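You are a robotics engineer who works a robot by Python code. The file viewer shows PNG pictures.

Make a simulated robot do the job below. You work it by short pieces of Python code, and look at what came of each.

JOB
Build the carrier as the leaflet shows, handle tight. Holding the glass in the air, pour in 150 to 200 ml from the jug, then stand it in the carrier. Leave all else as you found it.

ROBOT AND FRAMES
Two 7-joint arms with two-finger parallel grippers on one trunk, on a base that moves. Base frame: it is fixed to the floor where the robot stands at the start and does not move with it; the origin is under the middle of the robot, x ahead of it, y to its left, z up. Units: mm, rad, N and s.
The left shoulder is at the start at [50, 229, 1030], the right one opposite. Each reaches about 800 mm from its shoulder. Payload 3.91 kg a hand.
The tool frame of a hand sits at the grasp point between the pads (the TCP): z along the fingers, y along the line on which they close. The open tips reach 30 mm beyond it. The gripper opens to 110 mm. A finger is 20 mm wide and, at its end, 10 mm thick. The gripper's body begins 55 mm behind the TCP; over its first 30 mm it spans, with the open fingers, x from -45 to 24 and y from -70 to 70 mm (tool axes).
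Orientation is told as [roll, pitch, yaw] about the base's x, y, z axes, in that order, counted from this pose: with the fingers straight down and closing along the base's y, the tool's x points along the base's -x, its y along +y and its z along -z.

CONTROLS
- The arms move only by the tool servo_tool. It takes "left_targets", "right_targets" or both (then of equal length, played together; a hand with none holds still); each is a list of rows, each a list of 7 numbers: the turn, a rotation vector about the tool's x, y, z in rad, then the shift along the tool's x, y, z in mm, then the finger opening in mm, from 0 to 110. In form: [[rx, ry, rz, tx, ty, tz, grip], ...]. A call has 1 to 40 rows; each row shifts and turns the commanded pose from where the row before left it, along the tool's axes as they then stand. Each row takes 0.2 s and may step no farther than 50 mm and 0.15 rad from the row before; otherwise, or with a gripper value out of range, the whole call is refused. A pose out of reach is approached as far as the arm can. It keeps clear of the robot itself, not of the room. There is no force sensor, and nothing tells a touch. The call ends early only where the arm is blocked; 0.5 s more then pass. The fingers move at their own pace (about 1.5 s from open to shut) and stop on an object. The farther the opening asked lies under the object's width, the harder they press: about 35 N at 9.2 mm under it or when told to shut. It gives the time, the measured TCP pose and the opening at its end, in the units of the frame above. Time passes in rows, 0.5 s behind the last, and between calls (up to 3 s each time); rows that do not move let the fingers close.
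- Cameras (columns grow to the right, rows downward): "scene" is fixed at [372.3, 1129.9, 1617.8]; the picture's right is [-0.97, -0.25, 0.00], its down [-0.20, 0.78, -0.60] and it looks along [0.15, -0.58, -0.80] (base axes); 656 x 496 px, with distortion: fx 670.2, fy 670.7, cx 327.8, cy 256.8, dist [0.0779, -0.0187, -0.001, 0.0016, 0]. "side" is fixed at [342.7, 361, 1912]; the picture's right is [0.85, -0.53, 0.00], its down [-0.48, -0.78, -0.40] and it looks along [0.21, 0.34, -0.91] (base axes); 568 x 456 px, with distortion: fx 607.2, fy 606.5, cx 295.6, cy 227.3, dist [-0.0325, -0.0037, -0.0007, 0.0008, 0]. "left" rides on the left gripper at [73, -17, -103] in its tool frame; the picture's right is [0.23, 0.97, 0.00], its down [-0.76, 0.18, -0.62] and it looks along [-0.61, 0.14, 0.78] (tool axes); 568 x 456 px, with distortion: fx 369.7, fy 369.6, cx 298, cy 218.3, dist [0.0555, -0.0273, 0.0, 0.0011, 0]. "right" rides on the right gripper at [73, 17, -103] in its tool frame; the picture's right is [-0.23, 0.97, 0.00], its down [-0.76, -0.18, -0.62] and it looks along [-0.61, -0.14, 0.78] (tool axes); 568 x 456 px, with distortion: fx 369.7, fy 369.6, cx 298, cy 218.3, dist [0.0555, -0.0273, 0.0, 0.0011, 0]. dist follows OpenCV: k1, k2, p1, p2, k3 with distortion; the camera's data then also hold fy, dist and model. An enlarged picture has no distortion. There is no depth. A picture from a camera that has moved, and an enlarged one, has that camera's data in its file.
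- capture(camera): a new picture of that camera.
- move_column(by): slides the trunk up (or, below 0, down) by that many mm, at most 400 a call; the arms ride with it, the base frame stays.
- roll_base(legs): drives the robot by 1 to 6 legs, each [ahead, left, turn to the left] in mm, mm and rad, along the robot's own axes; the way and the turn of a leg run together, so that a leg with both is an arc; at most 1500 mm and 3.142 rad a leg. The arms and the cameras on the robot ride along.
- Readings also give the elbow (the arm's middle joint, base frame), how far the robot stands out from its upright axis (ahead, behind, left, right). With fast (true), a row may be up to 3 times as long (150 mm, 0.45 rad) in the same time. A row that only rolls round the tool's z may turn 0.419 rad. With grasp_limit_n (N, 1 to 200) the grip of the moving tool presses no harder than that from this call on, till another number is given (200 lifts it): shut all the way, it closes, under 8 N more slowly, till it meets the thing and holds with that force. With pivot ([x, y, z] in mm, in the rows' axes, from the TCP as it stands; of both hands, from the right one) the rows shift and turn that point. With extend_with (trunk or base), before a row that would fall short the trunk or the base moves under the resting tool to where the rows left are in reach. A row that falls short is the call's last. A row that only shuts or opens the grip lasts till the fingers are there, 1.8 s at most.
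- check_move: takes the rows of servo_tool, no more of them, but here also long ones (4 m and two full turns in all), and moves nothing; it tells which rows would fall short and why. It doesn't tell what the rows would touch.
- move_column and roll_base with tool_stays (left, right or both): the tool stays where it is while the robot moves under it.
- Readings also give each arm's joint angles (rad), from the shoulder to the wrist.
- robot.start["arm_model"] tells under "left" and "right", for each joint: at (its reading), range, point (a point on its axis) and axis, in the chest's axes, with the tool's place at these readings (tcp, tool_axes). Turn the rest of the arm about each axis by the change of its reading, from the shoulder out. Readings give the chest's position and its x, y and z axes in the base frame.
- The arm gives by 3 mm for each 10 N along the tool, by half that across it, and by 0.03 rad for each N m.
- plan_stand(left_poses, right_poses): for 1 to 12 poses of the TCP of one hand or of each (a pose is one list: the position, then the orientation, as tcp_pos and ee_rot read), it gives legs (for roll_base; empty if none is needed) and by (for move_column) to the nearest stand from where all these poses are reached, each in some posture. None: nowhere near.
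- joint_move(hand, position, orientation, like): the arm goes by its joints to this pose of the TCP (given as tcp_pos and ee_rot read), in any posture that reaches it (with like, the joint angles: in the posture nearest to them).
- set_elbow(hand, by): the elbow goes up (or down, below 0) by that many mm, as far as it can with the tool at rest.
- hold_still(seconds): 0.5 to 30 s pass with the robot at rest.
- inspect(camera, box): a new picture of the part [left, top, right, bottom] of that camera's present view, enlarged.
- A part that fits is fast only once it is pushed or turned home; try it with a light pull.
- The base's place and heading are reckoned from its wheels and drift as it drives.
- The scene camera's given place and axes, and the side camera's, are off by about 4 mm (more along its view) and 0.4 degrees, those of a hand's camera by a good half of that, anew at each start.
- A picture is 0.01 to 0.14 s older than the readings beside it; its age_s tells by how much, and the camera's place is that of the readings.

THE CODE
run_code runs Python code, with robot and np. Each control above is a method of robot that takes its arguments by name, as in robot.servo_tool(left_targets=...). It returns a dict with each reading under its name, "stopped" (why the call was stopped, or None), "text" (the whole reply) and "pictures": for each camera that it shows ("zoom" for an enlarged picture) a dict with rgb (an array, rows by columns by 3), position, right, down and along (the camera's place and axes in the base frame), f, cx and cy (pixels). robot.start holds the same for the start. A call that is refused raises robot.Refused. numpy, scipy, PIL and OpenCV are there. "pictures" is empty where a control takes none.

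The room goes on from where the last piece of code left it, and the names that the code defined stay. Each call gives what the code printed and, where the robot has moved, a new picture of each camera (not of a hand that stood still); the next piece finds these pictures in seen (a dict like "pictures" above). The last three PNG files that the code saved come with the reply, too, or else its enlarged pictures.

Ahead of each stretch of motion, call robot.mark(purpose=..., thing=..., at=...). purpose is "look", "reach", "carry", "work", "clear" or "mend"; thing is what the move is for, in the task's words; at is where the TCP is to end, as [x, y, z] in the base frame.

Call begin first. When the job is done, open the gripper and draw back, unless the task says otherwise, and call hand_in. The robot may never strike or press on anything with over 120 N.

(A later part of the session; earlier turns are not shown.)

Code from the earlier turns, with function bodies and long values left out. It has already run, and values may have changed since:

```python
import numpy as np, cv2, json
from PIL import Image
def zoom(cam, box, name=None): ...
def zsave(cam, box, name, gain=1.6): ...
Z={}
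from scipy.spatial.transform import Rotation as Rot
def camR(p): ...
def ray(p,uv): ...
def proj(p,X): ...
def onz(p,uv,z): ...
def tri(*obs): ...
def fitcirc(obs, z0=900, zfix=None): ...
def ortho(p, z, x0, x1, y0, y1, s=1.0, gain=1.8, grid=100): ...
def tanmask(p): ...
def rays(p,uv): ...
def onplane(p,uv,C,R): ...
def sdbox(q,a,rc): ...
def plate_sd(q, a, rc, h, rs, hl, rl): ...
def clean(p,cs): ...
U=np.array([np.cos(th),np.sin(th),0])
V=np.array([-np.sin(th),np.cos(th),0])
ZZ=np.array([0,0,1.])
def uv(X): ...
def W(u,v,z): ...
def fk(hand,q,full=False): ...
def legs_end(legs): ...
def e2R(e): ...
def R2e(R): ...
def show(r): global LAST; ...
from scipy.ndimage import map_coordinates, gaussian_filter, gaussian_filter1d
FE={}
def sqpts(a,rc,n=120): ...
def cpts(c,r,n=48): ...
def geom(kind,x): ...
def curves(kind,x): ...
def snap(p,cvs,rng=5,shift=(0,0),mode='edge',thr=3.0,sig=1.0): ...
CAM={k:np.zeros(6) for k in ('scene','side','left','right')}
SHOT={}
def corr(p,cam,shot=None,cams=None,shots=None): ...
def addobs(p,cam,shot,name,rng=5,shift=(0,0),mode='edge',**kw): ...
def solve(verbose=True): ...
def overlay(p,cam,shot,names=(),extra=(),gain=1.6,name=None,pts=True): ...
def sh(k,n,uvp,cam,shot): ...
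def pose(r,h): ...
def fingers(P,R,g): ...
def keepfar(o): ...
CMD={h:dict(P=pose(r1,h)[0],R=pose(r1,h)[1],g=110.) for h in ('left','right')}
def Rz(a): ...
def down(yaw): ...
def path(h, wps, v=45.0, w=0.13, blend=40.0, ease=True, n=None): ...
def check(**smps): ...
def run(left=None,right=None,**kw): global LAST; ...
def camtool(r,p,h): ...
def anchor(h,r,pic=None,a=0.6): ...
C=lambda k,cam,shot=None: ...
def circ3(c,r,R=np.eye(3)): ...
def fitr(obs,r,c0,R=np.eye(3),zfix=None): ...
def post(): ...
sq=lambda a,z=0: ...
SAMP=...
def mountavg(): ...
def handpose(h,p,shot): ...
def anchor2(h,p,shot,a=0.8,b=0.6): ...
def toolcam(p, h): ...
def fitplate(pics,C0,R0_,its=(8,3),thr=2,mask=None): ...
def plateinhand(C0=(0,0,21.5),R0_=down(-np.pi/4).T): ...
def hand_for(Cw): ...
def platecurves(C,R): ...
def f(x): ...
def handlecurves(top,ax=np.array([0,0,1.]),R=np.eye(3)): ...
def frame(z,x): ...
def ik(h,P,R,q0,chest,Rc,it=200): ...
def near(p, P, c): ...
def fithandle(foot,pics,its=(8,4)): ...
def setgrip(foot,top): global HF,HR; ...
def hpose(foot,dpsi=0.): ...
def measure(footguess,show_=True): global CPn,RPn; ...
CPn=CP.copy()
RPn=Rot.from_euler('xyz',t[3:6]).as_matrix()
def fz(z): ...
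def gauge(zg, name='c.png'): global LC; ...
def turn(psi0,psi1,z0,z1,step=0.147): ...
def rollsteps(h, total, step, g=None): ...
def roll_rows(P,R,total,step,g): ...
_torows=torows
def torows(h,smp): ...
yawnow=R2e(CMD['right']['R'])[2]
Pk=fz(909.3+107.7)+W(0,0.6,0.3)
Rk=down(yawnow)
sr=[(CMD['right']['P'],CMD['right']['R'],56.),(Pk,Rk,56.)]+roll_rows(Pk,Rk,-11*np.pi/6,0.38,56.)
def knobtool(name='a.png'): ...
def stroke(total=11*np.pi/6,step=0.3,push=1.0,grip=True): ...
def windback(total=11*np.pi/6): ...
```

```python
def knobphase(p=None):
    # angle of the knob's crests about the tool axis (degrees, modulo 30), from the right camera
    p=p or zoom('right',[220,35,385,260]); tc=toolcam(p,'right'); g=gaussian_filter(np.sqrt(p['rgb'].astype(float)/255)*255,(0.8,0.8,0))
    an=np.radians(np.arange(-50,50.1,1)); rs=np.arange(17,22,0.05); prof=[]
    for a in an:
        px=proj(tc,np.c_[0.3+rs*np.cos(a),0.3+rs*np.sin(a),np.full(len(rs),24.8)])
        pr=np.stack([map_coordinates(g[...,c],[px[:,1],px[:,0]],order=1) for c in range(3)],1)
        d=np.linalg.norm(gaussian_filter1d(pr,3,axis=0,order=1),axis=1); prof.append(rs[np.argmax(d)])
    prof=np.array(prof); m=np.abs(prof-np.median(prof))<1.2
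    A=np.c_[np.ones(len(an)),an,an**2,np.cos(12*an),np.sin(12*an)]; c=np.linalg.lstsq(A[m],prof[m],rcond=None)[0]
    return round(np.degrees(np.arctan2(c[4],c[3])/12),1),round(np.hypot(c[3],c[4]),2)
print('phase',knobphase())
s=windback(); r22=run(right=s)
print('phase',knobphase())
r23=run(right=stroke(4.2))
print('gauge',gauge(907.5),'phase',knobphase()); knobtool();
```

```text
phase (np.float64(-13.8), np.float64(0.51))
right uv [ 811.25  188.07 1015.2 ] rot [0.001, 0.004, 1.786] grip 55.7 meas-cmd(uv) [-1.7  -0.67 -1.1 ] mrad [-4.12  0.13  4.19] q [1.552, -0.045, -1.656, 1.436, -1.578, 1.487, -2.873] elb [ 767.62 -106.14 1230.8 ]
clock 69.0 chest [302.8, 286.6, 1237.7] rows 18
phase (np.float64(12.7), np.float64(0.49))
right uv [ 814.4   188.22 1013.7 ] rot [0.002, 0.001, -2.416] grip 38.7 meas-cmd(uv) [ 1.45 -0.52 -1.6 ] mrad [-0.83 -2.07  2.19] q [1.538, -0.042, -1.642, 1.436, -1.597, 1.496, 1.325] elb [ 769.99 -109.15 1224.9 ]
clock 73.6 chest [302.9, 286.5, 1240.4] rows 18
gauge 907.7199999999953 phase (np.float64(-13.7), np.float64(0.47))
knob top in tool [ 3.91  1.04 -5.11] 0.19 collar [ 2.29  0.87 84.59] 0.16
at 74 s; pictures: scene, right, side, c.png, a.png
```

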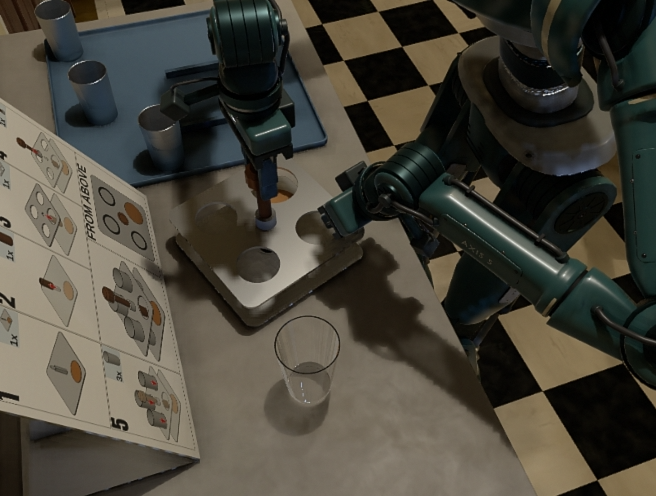

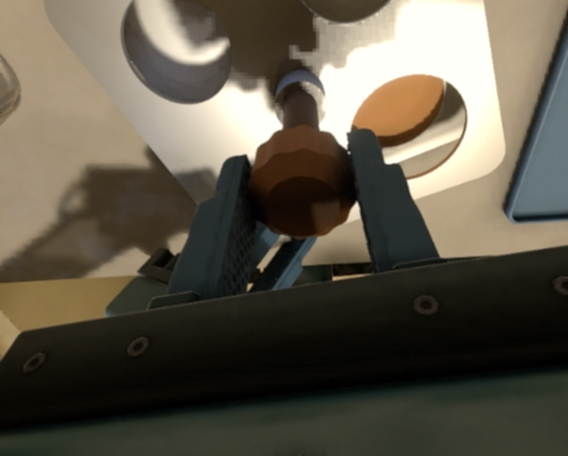

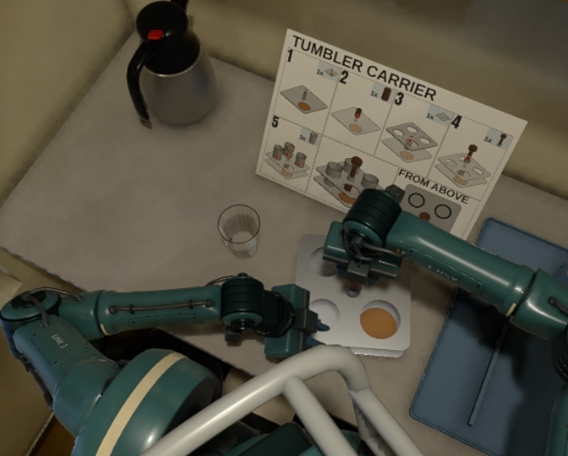

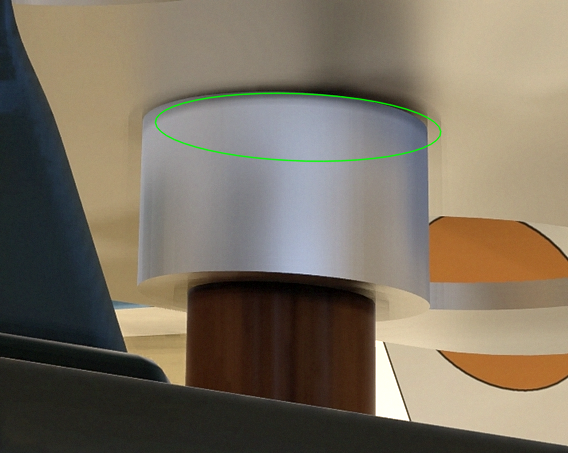

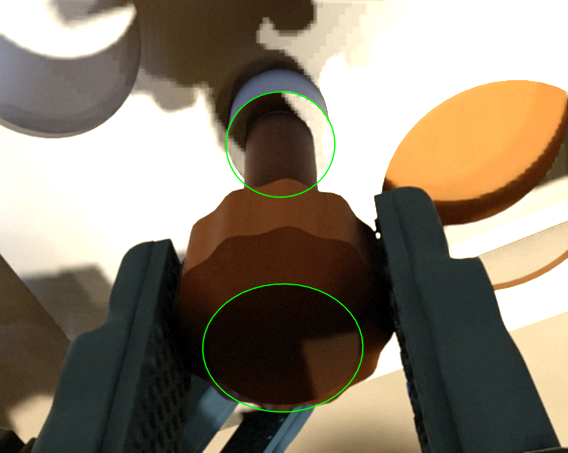

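```python
r24=run(right=stroke(11*np.pi/6-4.2,step=0.2,grip=False))
print('gauge',gauge(907.3,None),'phase',knobphase(),'left',r24['left_tcp_pos'],r24['left_ee_rot'],r23['left_ee_rot'])
Z['l24']=zsave('left',[395,220,490,296],'c.png',2.2);Z['r24']=zsave('right',[220,35,385,260],'a.png',2.5)
measure(fz(907),False);
```

```text
right uv [ 814.14  187.8  1013.4 ] rot [0.0, 0.0, 2.313] grip 38.7 meas-cmd(uv) [ 1.19 -0.95 -1.9 ] mrad [0.  0.  7.6] q [1.527, -0.042, -1.632, 1.436, -1.606, 1.506, 2.878] elb [ 769.61 -108.44 1224.8 ]
clock 75.8 chest [303.1, 286.4, 1240.4] rows 9
gauge 907.2599999999954 phase (np.float64(-13.4), np.float64(0.51)) left [491.4, 552.9, 918.9] [0.004, -0.6, -0.632] [0.001, -0.604, -0.631]
plate [812.18 188.3  906.79] yaw 0.9456 tilt [ -2.35 -14.64] 0.13
[812.37 188.27 907.56] 0.24 [20, 22]
[812.01 188.1  925.17] 0.04 [22, 19]
top [ 811.97  188.29 1015.26] 0.09
at 76 s; pictures: scene, right, side, c.png, a.png
```

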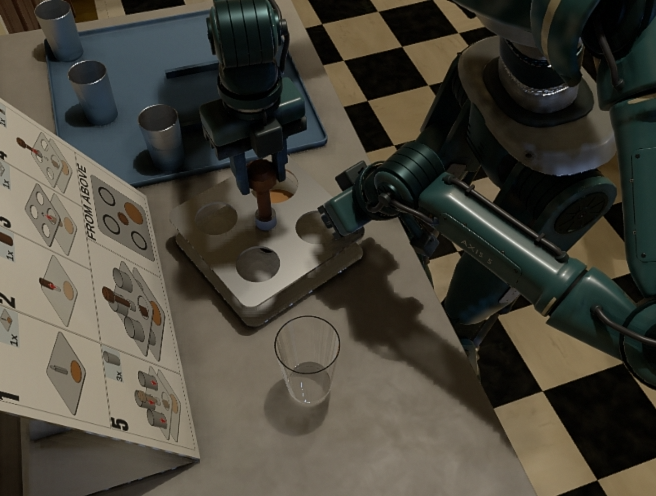

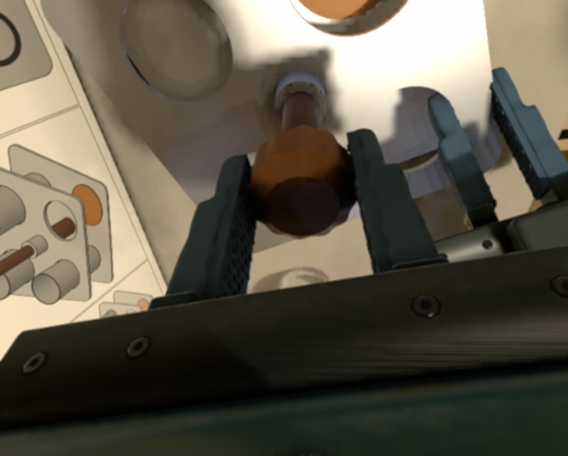

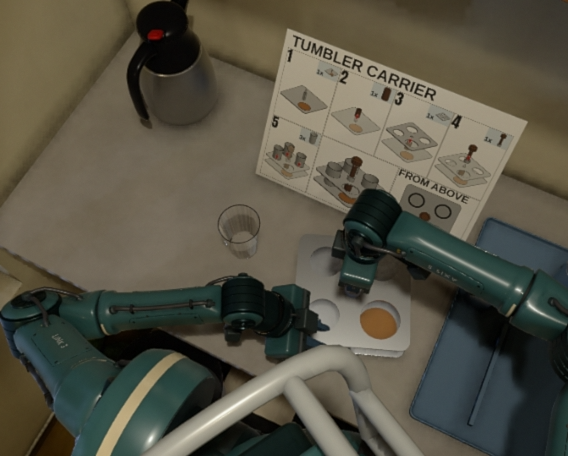

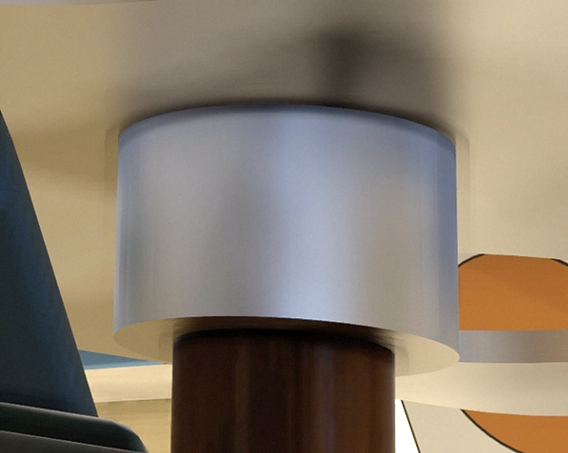

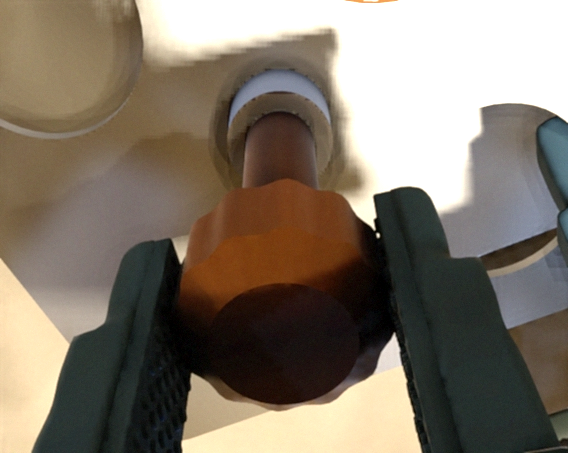

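```python
r25=run(right=windback())
def lag(r): return 1000*Rot.from_matrix(pose(r,'right')[1]@CMD['right']['R'].T).as_rotvec()[2]
def tstate(r):
    ph=knobphase(); print('   lag',round(lag(r),1),'phase',ph,'grip',r['right_grip_width'],'left rot',r['left_ee_rot'],'left pos',r['left_tcp_pos']); return ph[0]
r=run(right=stroke(0.8,step=0.2,push=0.4)); ph0=tstate(r); tot=0.8
while tot<3.0 and lag(r)<16 and not r['stopped']:
    r=run(right=stroke(0.36,step=0.18,grip=False)); ph=tstate(r); tot+=0.36
    if abs((ph-ph0+15)%30-15)>2.5: break
print('total',tot,'gauge',gauge(907,None))
Z['l26']=zsave('left',[395,220,490,296],'c.png',2.2);Z['r26']=zsave('right',[220,35,385,260],'a.png',2.5)
measure(fz(907),False);
```

```text
right uv [ 812.1   189.07 1014.7 ] rot [-0.001, 0.004, 1.788] grip 55.2 meas-cmd(uv) [-0.85  0.32 -0.6 ] mrad [-3.7  -1.83  6.2 ] q [1.55, -0.045, -1.658, 1.438, -1.58, 1.487, -2.878] elb [ 769.6  -109.02 1231.7 ]
clock 80.0 chest [302.9, 286.2, 1240.4] rows 18
right uv [ 812.51  187.64 1014.  ] rot [0.004, 0.004, 0.987] grip 38.7 meas-cmd(uv) [-0.44 -1.11 -0.9 ] mrad [-1.12  5.55  5.19] q [1.546, -0.04, -1.653, 1.436, -1.578, 1.484, -2.082] elb [ 770.28 -107.92 1228.2 ]
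clock 82.2 chest [302.9, 286.1, 1240.4] rows 7
   lag 5.2 phase (np.float64(-14.5), np.float64(0.5)) grip 38.7 left rot [0.005, -0.599, -0.635] left pos [491.4, 552.8, 919.0]
right uv [ 812.44  187.91 1013.9 ] rot [0.006, 0.004, 0.631] grip 38.6 meas-cmd(uv) [-0.51 -0.83 -1.  ] mrad [2.52 6.76 9.18] q [1.545, -0.042, -1.653, 1.436, -1.578, 1.484, -1.724] elb [ 770.28 -107.92 1228.2 ]
clock 83.2 chest [302.9, 286.1, 1240.4] rows 3
   lag 9.2 phase (np.float64(-14.2), np.float64(0.53)) grip 38.6 left rot [0.003, -0.599, -0.635] left pos [491.3, 552.7, 919.0]
right uv [ 812.38  188.19 1013.8 ] rot [0.004, 0.004, 0.272] grip 38.6 meas-cmd(uv) [-0.57 -0.56 -1.1 ] mrad [ 2.8   4.91 10.19] q [1.545, -0.04, -1.653, 1.438, -1.581, 1.482, -1.363] elb [ 770.28 -107.92 1228.2 ]
clock 84.1 chest [302.9, 286.1, 1240.4] rows 3
   lag 10.2 phase (np.float64(-14.6), np.float64(0.56)) grip 38.6 left rot [0.002, -0.599, -0.635] left pos [491.3, 552.7, 919.1]
right uv [ 812.22  187.93 1014.3 ] rot [0.006, 0.005, -0.09] grip 38.6 meas-cmd(uv) [-0.73 -0.81 -0.6 ] mrad [6.44 4.41 8.18] q [1.545, -0.038, -1.651, 1.442, -1.585, 1.48, -1.002] elb [ 770.28 -107.92 1228.2 ]
clock 85.0 chest [302.8, 286.5, 1240.4] rows 3
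   lag 8.2 phase (np.float64(-14.5), np.float64(0.42)) grip 38.6 left rot [0.002, -0.599, -0.635] left pos [491.2, 552.8, 919.1]
right uv [ 812.33  188.1  1014.2 ] rot [0.004, 0.006, -0.45] grip 38.6 meas-cmd(uv) [-0.62 -0.64 -0.7 ] mrad [6.23 3.64 8.18] q [1.545, -0.04, -1.651, 1.442, -1.587, 1.48, -0.639] elb [ 771.07 -111.   1227.3 ]
clock 85.9 chest [302.8, 286.4, 1240.4] rows 3
   lag 8.2 phase (np.float64(-14.2), np.float64(0.54)) grip 38.6 left rot [0.004, -0.599, -0.638] left pos [491.1, 552.9, 919.1]
right uv [ 812.65  188.25 1014.2 ] rot [0.004, 0.006, -0.806] grip 38.6 meas-cmd(uv) [-0.29 -0.49 -0.7 ] mrad [ 7.11  1.22 12.18] q [1.545, -0.04, -1.651, 1.44, -1.59, 1.482, -0.283] elb [ 771.07 -111.   1227.3 ]
clock 86.8 chest [302.7, 286.4, 1240.4] rows 3
   lag 12.2 phase (np.float64(-13.9), np.float64(0.56)) grip 38.6 left rot [0.004, -0.599, -0.638] left pos [491.1, 552.9, 919.1]
right uv [ 812.17  188.79 1014.5 ] rot [0.005, 0.005, -1.165] grip 38.4 meas-cmd(uv) [-0.78  0.05 -0.4 ] mrad [ 6.55 -2.66 13.18] q [1.543, -0.042, -1.651, 1.438, -1.592, 1.484, 0.075] elb [ 771.54 -109.88 1229.  ]
clock 87.7 chest [302.7, 286.5, 1240.4] rows 3
   lag 13.2 phase (np.float64(-13.8), np.float64(0.47)) grip 38.4 left rot [0.001, -0.599, -0.638] left pos [491.1, 552.9, 919.1]
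right uv [ 812.47  188.72 1014.5 ] rot [0.005, 0.001, -1.526] grip 38.6 meas-cmd(uv) [-0.48 -0.03 -0.4 ] mrad [ 1.19 -4.96 12.19] q [1.543, -0.044, -1.651, 1.436, -1.592, 1.489, 0.436] elb [ 771.51 -108.21 1229.  ]
clock 88.6 chest [302.9, 286.7, 1240.4] rows 3
   lag 12.2 phase (np.float64(-14.0), np.float64(0.48)) grip 38.6 left rot [0.001, -0.599, -0.638] left pos [491.1, 553.0, 919.1]
total 3.3199999999999994 gauge 907.7999999999947
plate [811.73 187.55 906.42] yaw 0.935 tilt [ 0.18 -1.94] 0.12
[812.12 187.93 906.41] 0.07 [22, 22]
[811.98 188.   924.5 ] 0.05 [19, 20]
top [ 811.94  187.68 1014.11] 0.07
at 89 s; pictures: scene, right, side, c.png, a.png
```

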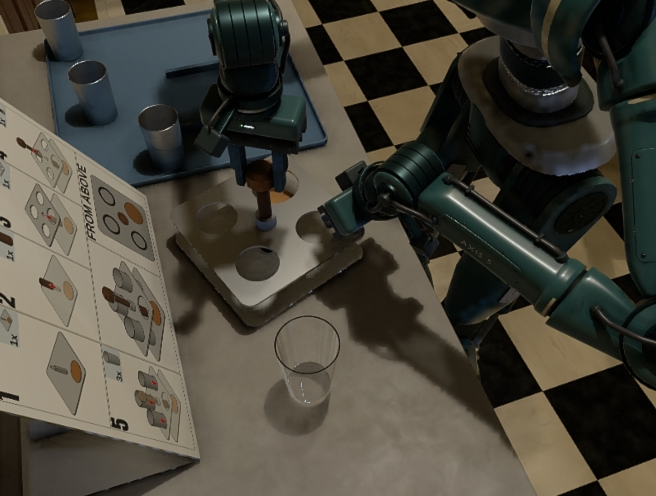

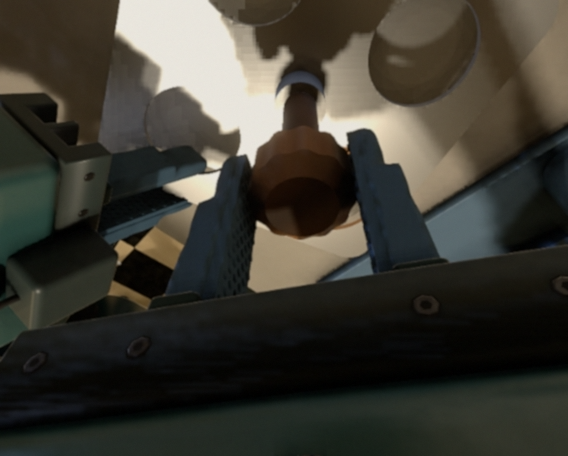

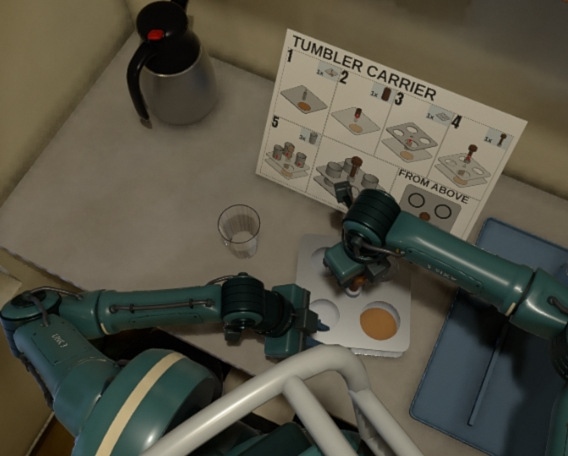

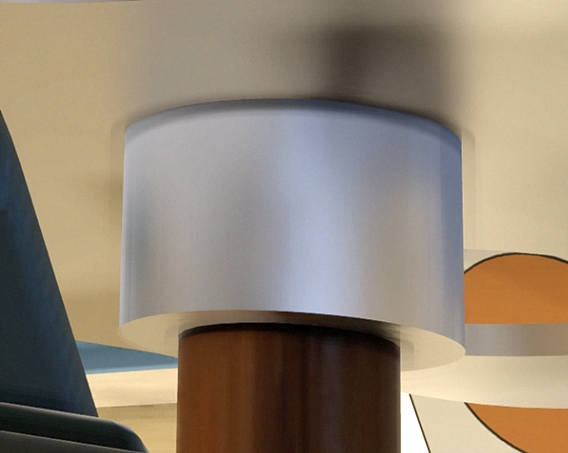

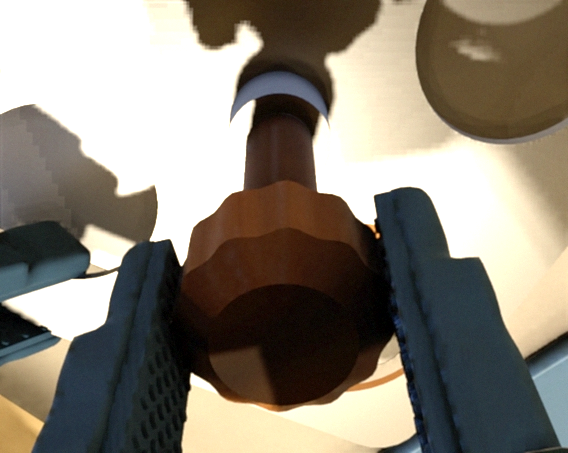

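```python
ph0=-14.2
for k in range(5):
    r=run(right=stroke(0.44,step=0.15,grip=False)); ph=tstate(r); tot+=0.44
    if abs((ph-ph0+15)%30-15)>2.5 or lag(r)>26 or r['stopped']: break
print('total',tot)
Z['l27']=zsave('left',[395,220,490,296],'c.png',2.2);Z['r27']=zsave('right',[220,35,385,260],'a.png',2.5)
measure(fz(906.5),False);
```

```text
right uv [ 812.54  187.5  1015.2 ] rot [0.004, -0.001, -1.96] grip 38.9 meas-cmd(uv) [-0.41 -1.25  0.3 ] mrad [-2.47 -3.3  18.2 ] q [1.543, -0.045, -1.649, 1.436, -1.592, 1.492, 0.869] elb [ 771.51 -108.21 1229.  ]
clock 89.7 chest [302.9, 286.4, 1240.4] rows 4
   lag 18.2 phase (np.float64(8.2), np.float64(0.46)) grip 38.9 left rot [0.002, -0.599, -0.636] left pos [491.1, 552.8, 919.0]
total 3.7599999999999993
plate [811.72 187.55 906.39] yaw 0.9372 tilt [-0.2 -2. ] 0.13
[812.1  187.97 906.39] 0.06 [22, 22]
[812.03 187.99 924.42] 0.04 [20, 20]
top [ 811.96  187.65 1014.09] 0.12
at 90 s; pictures: scene, right, side, c.png, a.png
```

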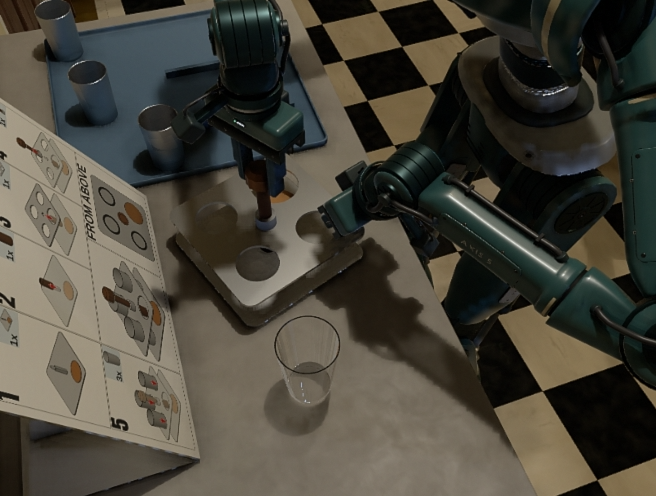

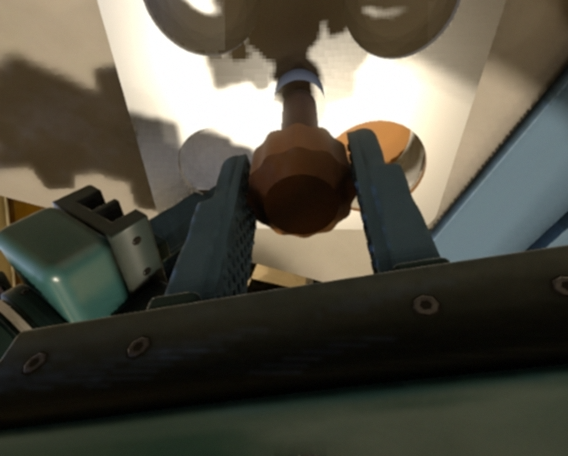

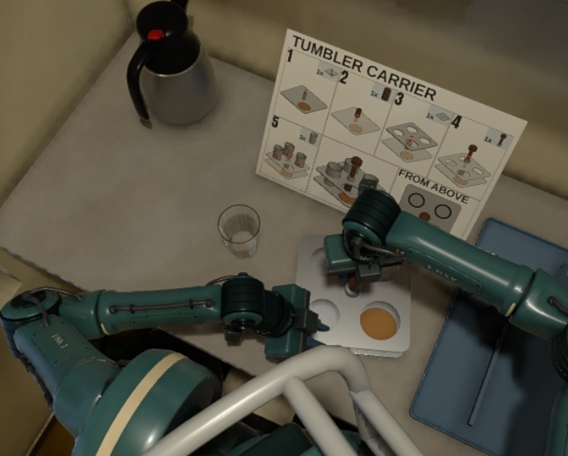

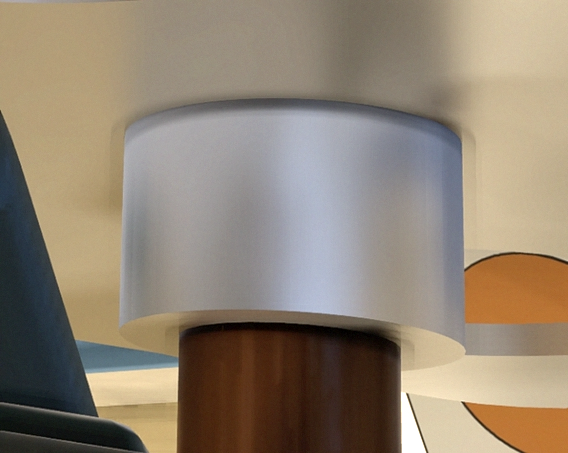

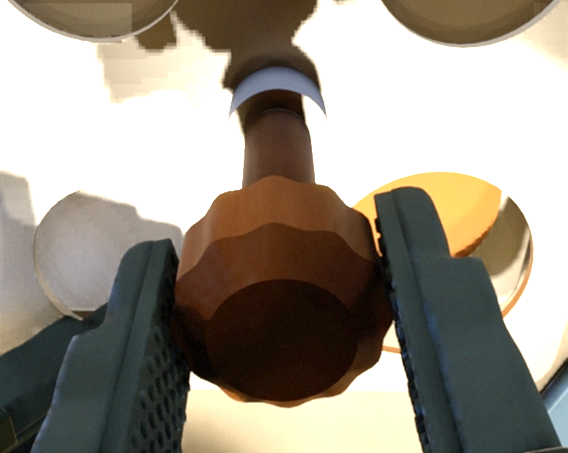

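```python
php=8.2
for k in range(3):
    r=run(right=stroke(0.22,step=0.11,grip=False)); ph=tstate(r); tot+=0.22
    slip=-((ph-php+15)%30-15); php=ph; print('   slip',round(slip,1),'of 12.6')
    if slip>11 or r['stopped']: break
Z['r28']=zsave('right',[220,35,385,260],'a.png',2.5)
measure(fz(906.5),False);
```

```text
right uv [ 812.88  188.23 1013.7 ] rot [0.006, -0.001, -2.181] grip 38.5 meas-cmd(uv) [-0.07 -0.51 -1.2 ] mrad [-4.29 -4.31 17.2 ] q [1.541, -0.045, -1.649, 1.436, -1.59, 1.496, 1.091] elb [ 767.06 -106.85 1228.8 ]
clock 90.8 chest [302.8, 286.2, 1240.4] rows 3
   lag 17.2 phase (np.float64(-4.3), np.float64(0.51)) grip 38.5 left rot [0.002, -0.601, -0.633] left pos [491.2, 552.6, 919.1]
   slip 12.5 of 12.6
plate [811.74 187.56 906.41] yaw 0.94 tilt [-0.55 -2.23] 0.12
[812.08 188.01 906.43] 0.07 [22, 22]
[812.08 187.95 924.43] 0.09 [20, 13]
top [ 812.03  187.69 1014.13] 0.14
at 91 s; pictures: scene, right, side, a.png
```

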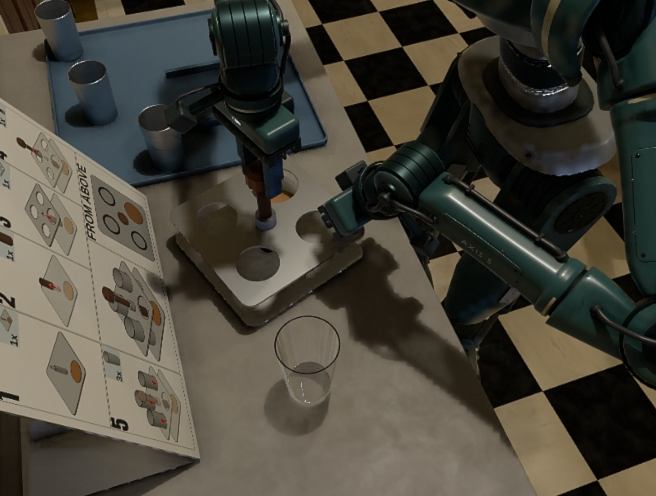

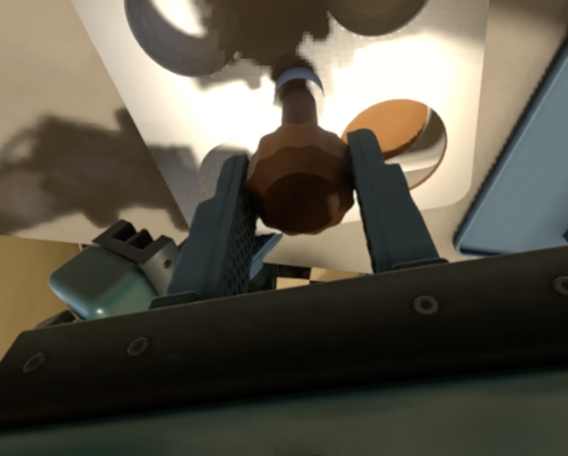

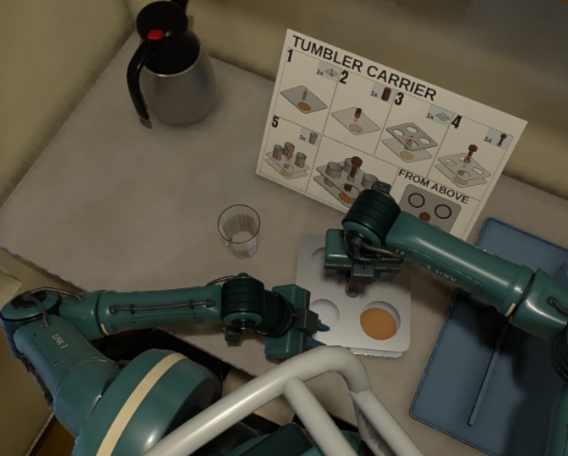

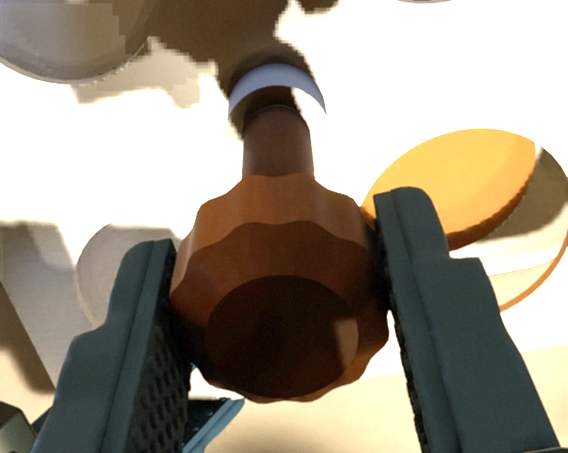

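```python
def dirv(a): return np.cos(a)*U+np.sin(a)*V
def tilt(az,pitch):
    # fingers point towards azimuth az (counter frame), pitch from straight down; camera on the lower side
    return frame(dirv(az)*np.sin(pitch)-ZZ*np.cos(pitch),-dirv(az)*np.cos(pitch)-ZZ*np.sin(pitch))
d2r=np.radians
PR_,RR_=CMD['right']['P'].copy(),CMD['right']['R'].copy();PL_,RL_=CMD['left']['P'].copy(),CMD['left']['R'].copy()
robot.mark(purpose='clear',thing='handle and top plate',at=[float(x) for x in PR_+[0,0,50]])
r=run(left=[(PL_,RL_,42.)],right=[(PR_,RR_,56.)])
T1=FE['t1']['x'][:3].copy(); RT1=tilt(d2r(-113),d2r(10))
def tgrip(T,R): return T-[0,0,10]-R[:,2]*15
robot.mark(purpose='reach',thing='first tumbler',at=[float(x) for x in tgrip(T1,RT1)])
wl=[(PL_+W(0,10,42),None,46,25),(PL_+W(25,100,115),tilt(d2r(-50),d2r(30)),70),(W(860,500,1130),tilt(d2r(40),d2r(28)),110)]
wr=[(PR_+[0,0,55],None,58,25),(tgrip(T1,RT1)+[0,0,105],RT1,78),(tgrip(T1,RT1)+[0,0,52],None,78,25)]
def both(wl,wr,**kw):
    N=max(len(path('left',wl,**kw)),len(path('right',wr,**kw))); return path('left',wl,n=N,**kw),path('right',wr,n=N,**kw)
sl=path('left',wl,w=0.14,blend=25); sr=path('right',wr,v=35,w=0.1,blend=25); sr+= [sr[-1]]*(len(sl)-len(sr)); sl+=[sl[-1]]*(len(sr)-len(sl))
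c=check(left=sl,right=sr)
if 'fall short' not in c['text']: r30=run(left=sl,right=sr)
```

```text
left uv [709.19 209.57 919.  ] rot [0.005, -0.611, -0.637] grip 41.5 meas-cmd(uv) [-0.46 -0.03  1.29] mrad [ 3.22 -2.53 -3.55] q [0.202, 0.979, -0.777, 2.361, 0.904, -1.054, -0.173] elb [ 506.29  561.18 1062.4 ]
right uv [ 813.02  188.26 1013.8 ] rot [0.0, -0.006, -2.198] grip 56.1 meas-cmd(uv) [ 0.07 -0.48 -1.1 ] mrad [-4.86  3.52  0.19] q [1.539, -0.044, -1.648, 1.431, -1.585, 1.496, 1.103] elb [ 767.06 -106.85 1228.8 ]
clock 91.3 chest [302.9, 286.4, 1240.4] rows 1
check: every row is in reach
left uv [ 857.91  499.83 1130.2 ] rot [-0.004, -0.485, 1.256] grip 108.6 meas-cmd(uv) [-2.09 -0.17  0.2 ] mrad [-4.61 -2.22 -1.  ] q [0.86, 1.152, -0.506, 1.993, 0.974, -1.881, 1.164] elb [ 564.56  591.57 1165.2 ]
right uv [922.42 -16.29 998.2 ] rot [-0.006, -0.178, -1.408] grip 77.3 meas-cmd(uv) [ 0.06  0.18 -1.26] mrad [-4.36  5.28  6.17] q [1.529, 0.344, -1.679, 1.337, -1.604, 1.618, -0.166] elb [ 761.58 -225.37 1223.3 ]
clock 95.4 chest [302.8, 286.3, 1240.8] rows 18
at 95 s; pictures: scene, right, left, side
```

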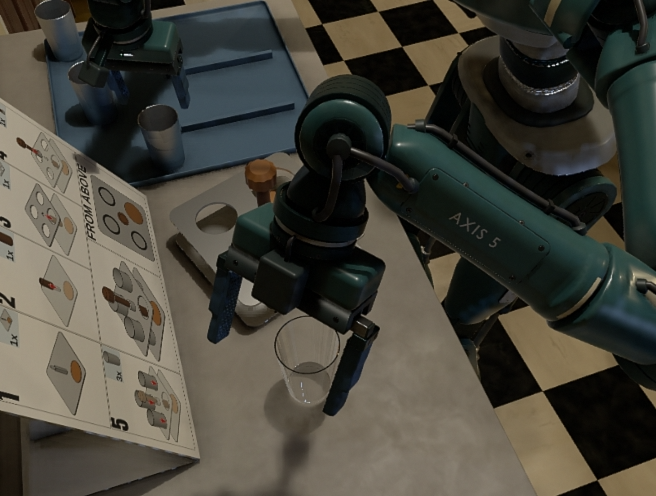

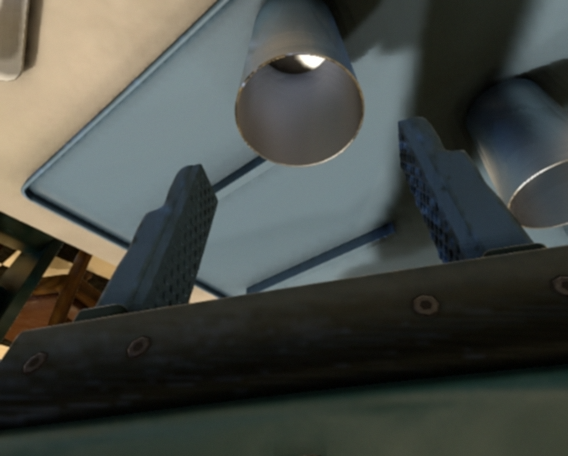

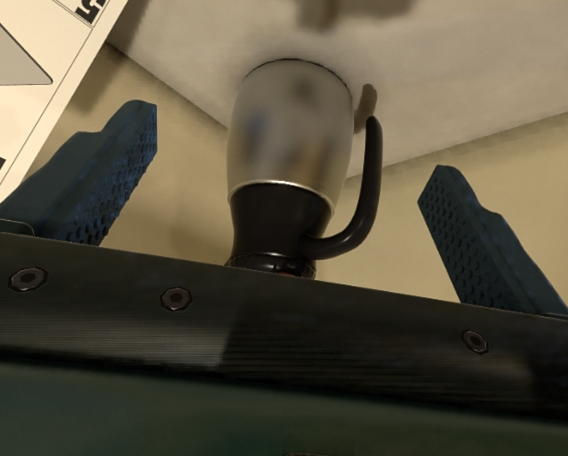

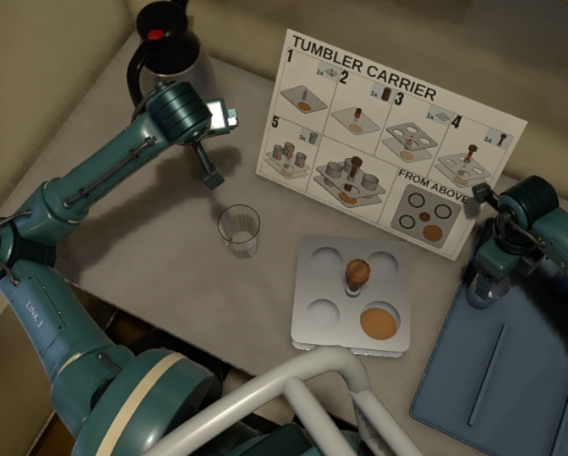

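```python
p30r=seen['right'];p30l=seen['left'];SAMP['right'].append((r30,p30r));SAMP['left'].append((r30,p30l));mountavg()
Z['j30']=zoom('left',[190,45,430,290]);Z['j30h']=zoom('left',[280,100,410,285]);Z['r30']=zoom('right',[215,35,385,180])
Image.fromarray(np.clip(255*(Z['j30']['rgb']/255*2.2)**0.8,0,255).astype(np.uint8)).save('a.png')
Image.fromarray(np.clip(255*(Z['j30h']['rgb']/255*2.5)**0.8,0,255).astype(np.uint8)).save('b.png')
print(addobs(Z['r30'],'right','r30','t1',rng=10,mode='bright',thr=0.8)); solve(False); print(SHOT['r30'],uv(FE['t1']['x'][:3]))
overlay(Z['r30'],'right','r30',['t1'],name='c.png',gain=2)
a=zoom('side',[280,222,425,360]);b=zoom('scene',[160,145,375,320])
CPn,RPn,e,n_=fitplate([corr(a,'side'),corr(b,'scene')],CPn,RPn,(5,3),thr=1.5); print('plate',uv(CPn),Rot.from_matrix(RPn).as_euler('xyz'),e)
```

```text
21
[-0.22  0.    0.34 -0.06 -0.13 -0.06] [921.71 -18.93 942.51]
plate [812.01 187.56 906.27] [ 0.   -0.   -0.63] 0.13120813844764712
at 95 s; pictures: a.png, b.png, c.png
```

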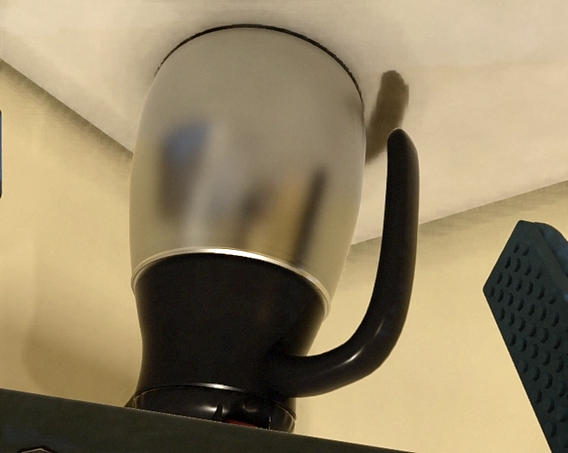

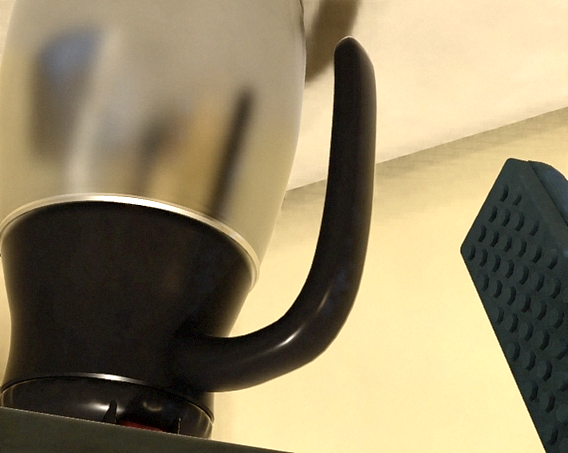

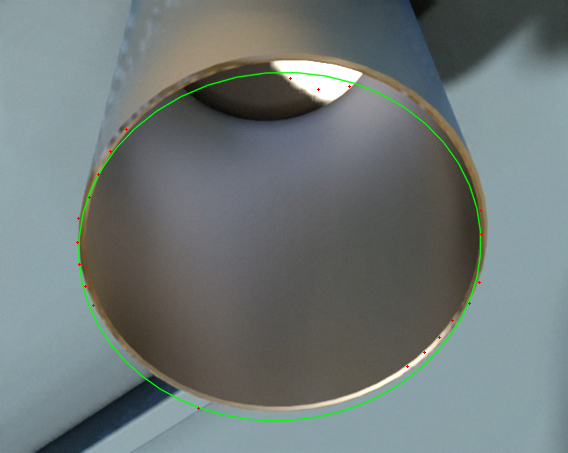

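```python
print(addobs(Z['r30'],'right','r30','t1',rng=5,shift=(3,-13),mode='bright',thr=0.5)); solve(False); print(CAM,SHOT['r30'],uv(FE['t1']['x'][:3]),uv(FE['stud']['x'][:3]))
overlay(Z['r30'],'right','r30',['t1'],name='c.png',gain=2)
cj,cjh,cs=corr(Z['j30'],'left'),corr(Z['j30h'],'left'),corr(Z['jug_si'],'side')
print('bottom',fitcirc([(cs,[(445,320),(430,368),(380,412),(320,424),(260,408),(225,380)]),(cj,[(156,72),(190,39),(250,25),(310,41),(345,70),(362,100)])],856))
print('ring',fitcirc([(cs,[(197,225),(230,250),(280,256),(330,243),(370,214),(389,170),(380,130)]),(cj,[(134,278),(165,255),(215,249),(270,260),(310,283),(329,305)])],1000))
print('lid',fitcirc([(cs,[(190,125),(250,147),(310,128),(335,100)]),(cj,[(130,402),(160,388),(205,385),(255,392),(290,407)])],1070))
print('tip',tri((cs,(213,402)),(cj,(397,129))))
print('glint/btn',tri((cs,(236,128)),(cj,(238,424))))
```

```text
46
{'scene': array([ 14.75,   2.01,  -0.56,  -4.67,  -7.61, -12.59]), 'side': array([ -2.97,   2.5 ,  -1.46,   0.26,  -8.17, -17.55]), 'left': array([-0.89,  1.57,  0.46,  0.92, -0.83,  3.39]), 'right': array([-1.2 , -2.02, -1.07,  2.62,  0.31,  0.83])} [-0.22  1.36 -0.85 -0.9  -0.05  0.02] [922.03 -19.09 942.13] [813.72 187.98 921.61]
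bottom (array([ 528.97, 1140.88,  856.02,   73.6 ]), 0.6332936319904401)
ring (array([ 527.66, 1136.91, 1007.65,   59.3 ]), 0.9772835480299614)
lid (array([ 527.87, 1144.37, 1076.72,   48.58]), 1.5453589425378296)
tip (array([ 434.1 , 1074.77,  927.53]), [0.03, 0.03])
glint/btn (array([ 503.25, 1099.31, 1094.93]), [3.23, 3.23])
at 95 s; pictures: c.png
```

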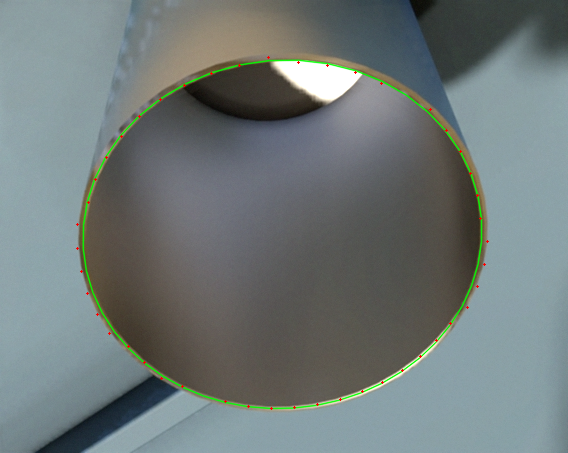

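```python
JA=np.array([528.5,1141.,0]); print(uv(JA))
def planeview(p,O,e,r0,r1,z0,z1,s=2.0,gain=2.5,grid=20):
    H=int((z1-z0)*s);Wd=int((r1-r0)*s); zs=z1-(np.arange(H)+.5)/s; rs=r0+(np.arange(Wd)+.5)/s
    Zg,Rg=np.meshgrid(zs,rs,indexing='ij'); X=O+Rg.ravel()[:,None]*e+Zg.ravel()[:,None]*ZZ
    q=proj(p,X).reshape(H,Wd,2).astype(np.float32); im=cv2.remap(p['rgb'],q[...,0],q[...,1],cv2.INTER_CUBIC)
    im=np.clip(255*(im/255*gain)**0.8,0,255).astype(np.uint8).copy()
    if grid:
        ov=im.copy()
        for z in range(int(np.ceil(z0/grid))*grid,int(z1)+1,grid):
            r=int(round((z1-z)*s-.5)); cv2.line(ov,(0,r),(Wd,r),(0,255,0),1); cv2.putText(im,str(z),(2,r-2),0,0.35,(255,0,0),1);cv2.putText(ov,str(z),(2,r-2),0,0.35,(255,0,0),1)
        for x in range(int(np.ceil(r0/grid))*grid,int(r1)+1,grid):
            c=int(round((x-r0)*s-.5)); cv2.line(ov,(c,0),(c,H),(0,255,0),1); cv2.putText(im,str(x),(c+2,10),0,0.35,(255,0,0),1);cv2.putText(ov,str(x),(c+2,10),0,0.35,(255,0,0),1)
        im=cv2.addWeighted(im,0.6,ov,0.4,0)
    return im
for az,n in ((183,'a.png'),(178,'b.png')):
    e=dirv(d2r(az))
    Image.fromarray(np.hstack([planeview(p,JA,e,-90,160,845,1125) for p in (cj,cs)])).save(n)
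```

```text
[1051.8   689.14    0.  ]
at 95 s; pictures: a.png, b.png
```

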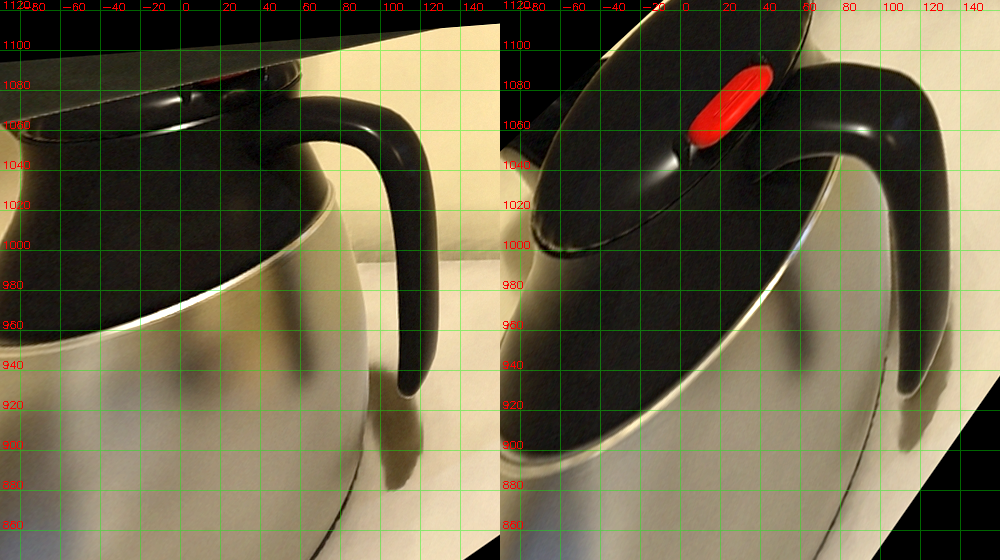

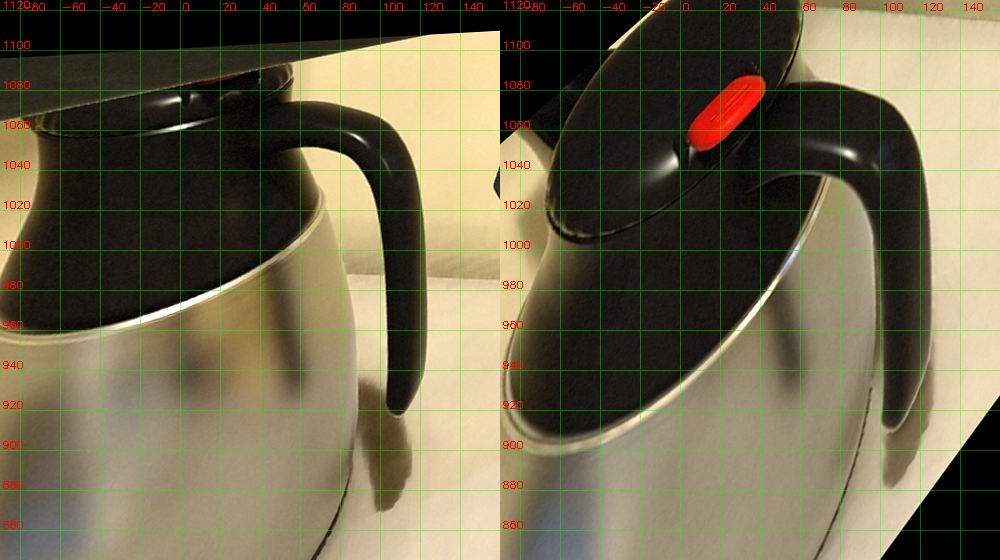

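```python
anchor2('right',p30r,'r30')
T1=FE['t1']['x'][:3].copy(); G=tgrip(T1,RT1)
s=path('right',[(G+[0,0,25],RT1,76,22),(G,None,72,16)],blend=5); s+=[(G,RT1,46.)]
r31=run(right=s)
def tumbler_in_tool(R,name='a.png'):
    p=zoom('right',[190,90,430,290]); tc=toolcam(p,'right'); Rf=R.T; c=np.array([0,0,15.])+Rf@np.array([0,0,10.])
    for rng in (12,5,3):
        P=snap(tc,[circ3(c,28.45,Rf)],rng,mode='bright',thr=0.4); c,e=fitr([(tc,P)],28.45,c,Rf)
    print('rim in tool',c,round(e,2),len(P))
    if name: overlay(tc,None,None,[],[circ3(c,28.45,Rf),circ3(c-Rf@np.array([0,0,87.]),24.2,Rf)],name=name,gain=2)
    return c
c1=tumbler_in_tool(RT1); print(np.array([0,0,15.])+RT1.T@np.array([0,0,10.]))
```

```text
right uv [923.54 -16.75 946.4 ] rot [0.003, -0.175, -1.411] grip 57.3 meas-cmd(uv) [ 0.49 -0.07 -0.5 ] mrad [ 0.   -2.99  4.74] q [1.443, 0.319, -1.723, 1.288, -1.67, 1.525, -0.171] elb [ 760.31 -220.22 1197.5 ]
clock 97.4 chest [302.8, 286.4, 1240.8] rows 6
rim in tool [-0.76  0.37  2.86] 0.08 44
[-1.74  0.    5.15]
at 97 s; pictures: scene, right, side, a.png
```

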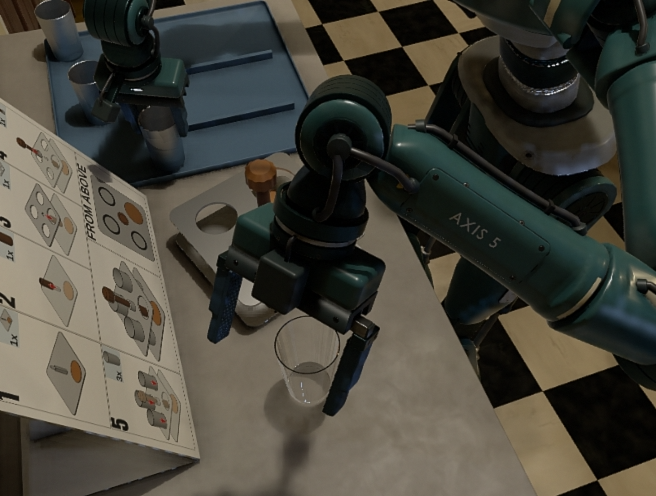

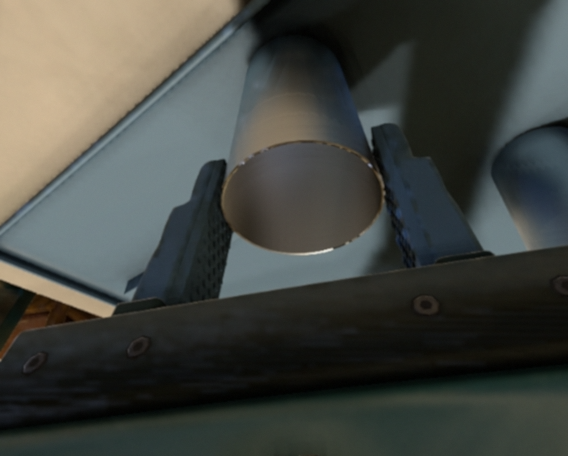

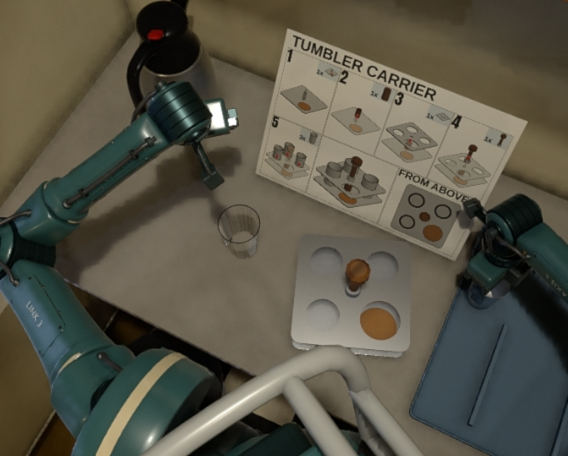

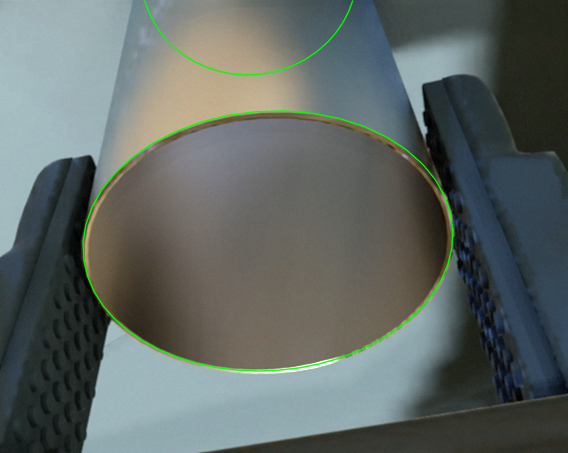

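```python
a=zoom('side',[280,222,425,360]);b=zoom('scene',[160,145,375,320])
CPn,RPn,e,n_=fitplate([corr(a,'side'),corr(b,'scene')],CPn,RPn,(4,3),thr=1.5)
byaw=Rot.from_matrix(RPn).as_euler('xyz')[2]+np.pi/2; E1=Rz(byaw)[:,0];E2=Rz(byaw)[:,1]
FE['top2']=dict(kind='plate',x=np.r_[CPn,Rot.from_matrix(RPn).as_euler('xyz'),FE['plate']['x'][6:]],pri=lambda x,f: np.r_[(x[6:]-f['plate'][6:])/0.05,x[3:5]/0.002])
Z['d31']=a;Z['s31']=b
addobs(a,'side',None,'top2',rng=3,thr=1.5);addobs(b,'scene',None,'top2',rng=3,thr=1.5)
def holes():
    x=FE['top2']['x']; C=x[:3]; by=x[5]+np.pi/2; e1,e2=Rz(by)[:,0],Rz(by)[:,1]; h=48.95
    return C+h*(e1+e2),C+h*(e1-e2),C+h*(-e1+e2),C-h*(e1+e2)
H1,H2,H3,H4=holes(); print(uv(CPn),[uv(h) for h in holes()])
anchor('right',r31,seen['right'],0.3)
def at_rim(u,v,z,R): return tgrip(W(u,v,z),R)
hv=tgrip(H1+[0,0,87+9],RT1)
robot.mark(purpose='carry',thing='first tumbler into the carrier',at=[float(x) for x in hv-[0,0,59]])
P0=CMD['right']['P'].copy()
s=path('right',[(P0+[0,0,78],RT1,None),(at_rim(915,170,1022,RT1),None,None),(at_rim(890,250,1020,RT1),None,None),(hv+[0,0,12],None,None,30),(hv,None,None,14)],v=40,blend=40)
c=check(right=s)
if 'fall short' not in c['text']: r32=run(right=s)
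```

```text
[812.24 187.55 905.91] [array([839.32, 251.27, 905.91]), array([875.95, 160.48, 905.91]), array([748.53, 214.63, 905.91]), array([785.17, 123.84, 905.91])]
check: right hand would fall short: row 9, 10 (row 9: joint 2 at its end (1 is at the shoulder); short by 18.0 mm and 0.0 rad; no clear posture reaches the last pose from here; it does with the base 100.0 mm ahead and 0.0 to the left; it does with the tool turned by [0.157, 0.209, -0.035] rad about the base axes; with extend_with the robot looks for a place from which the rows are in reach)
at 97 s; pictures: scene, side, 260_zoom.png, 261_zoom.png
```

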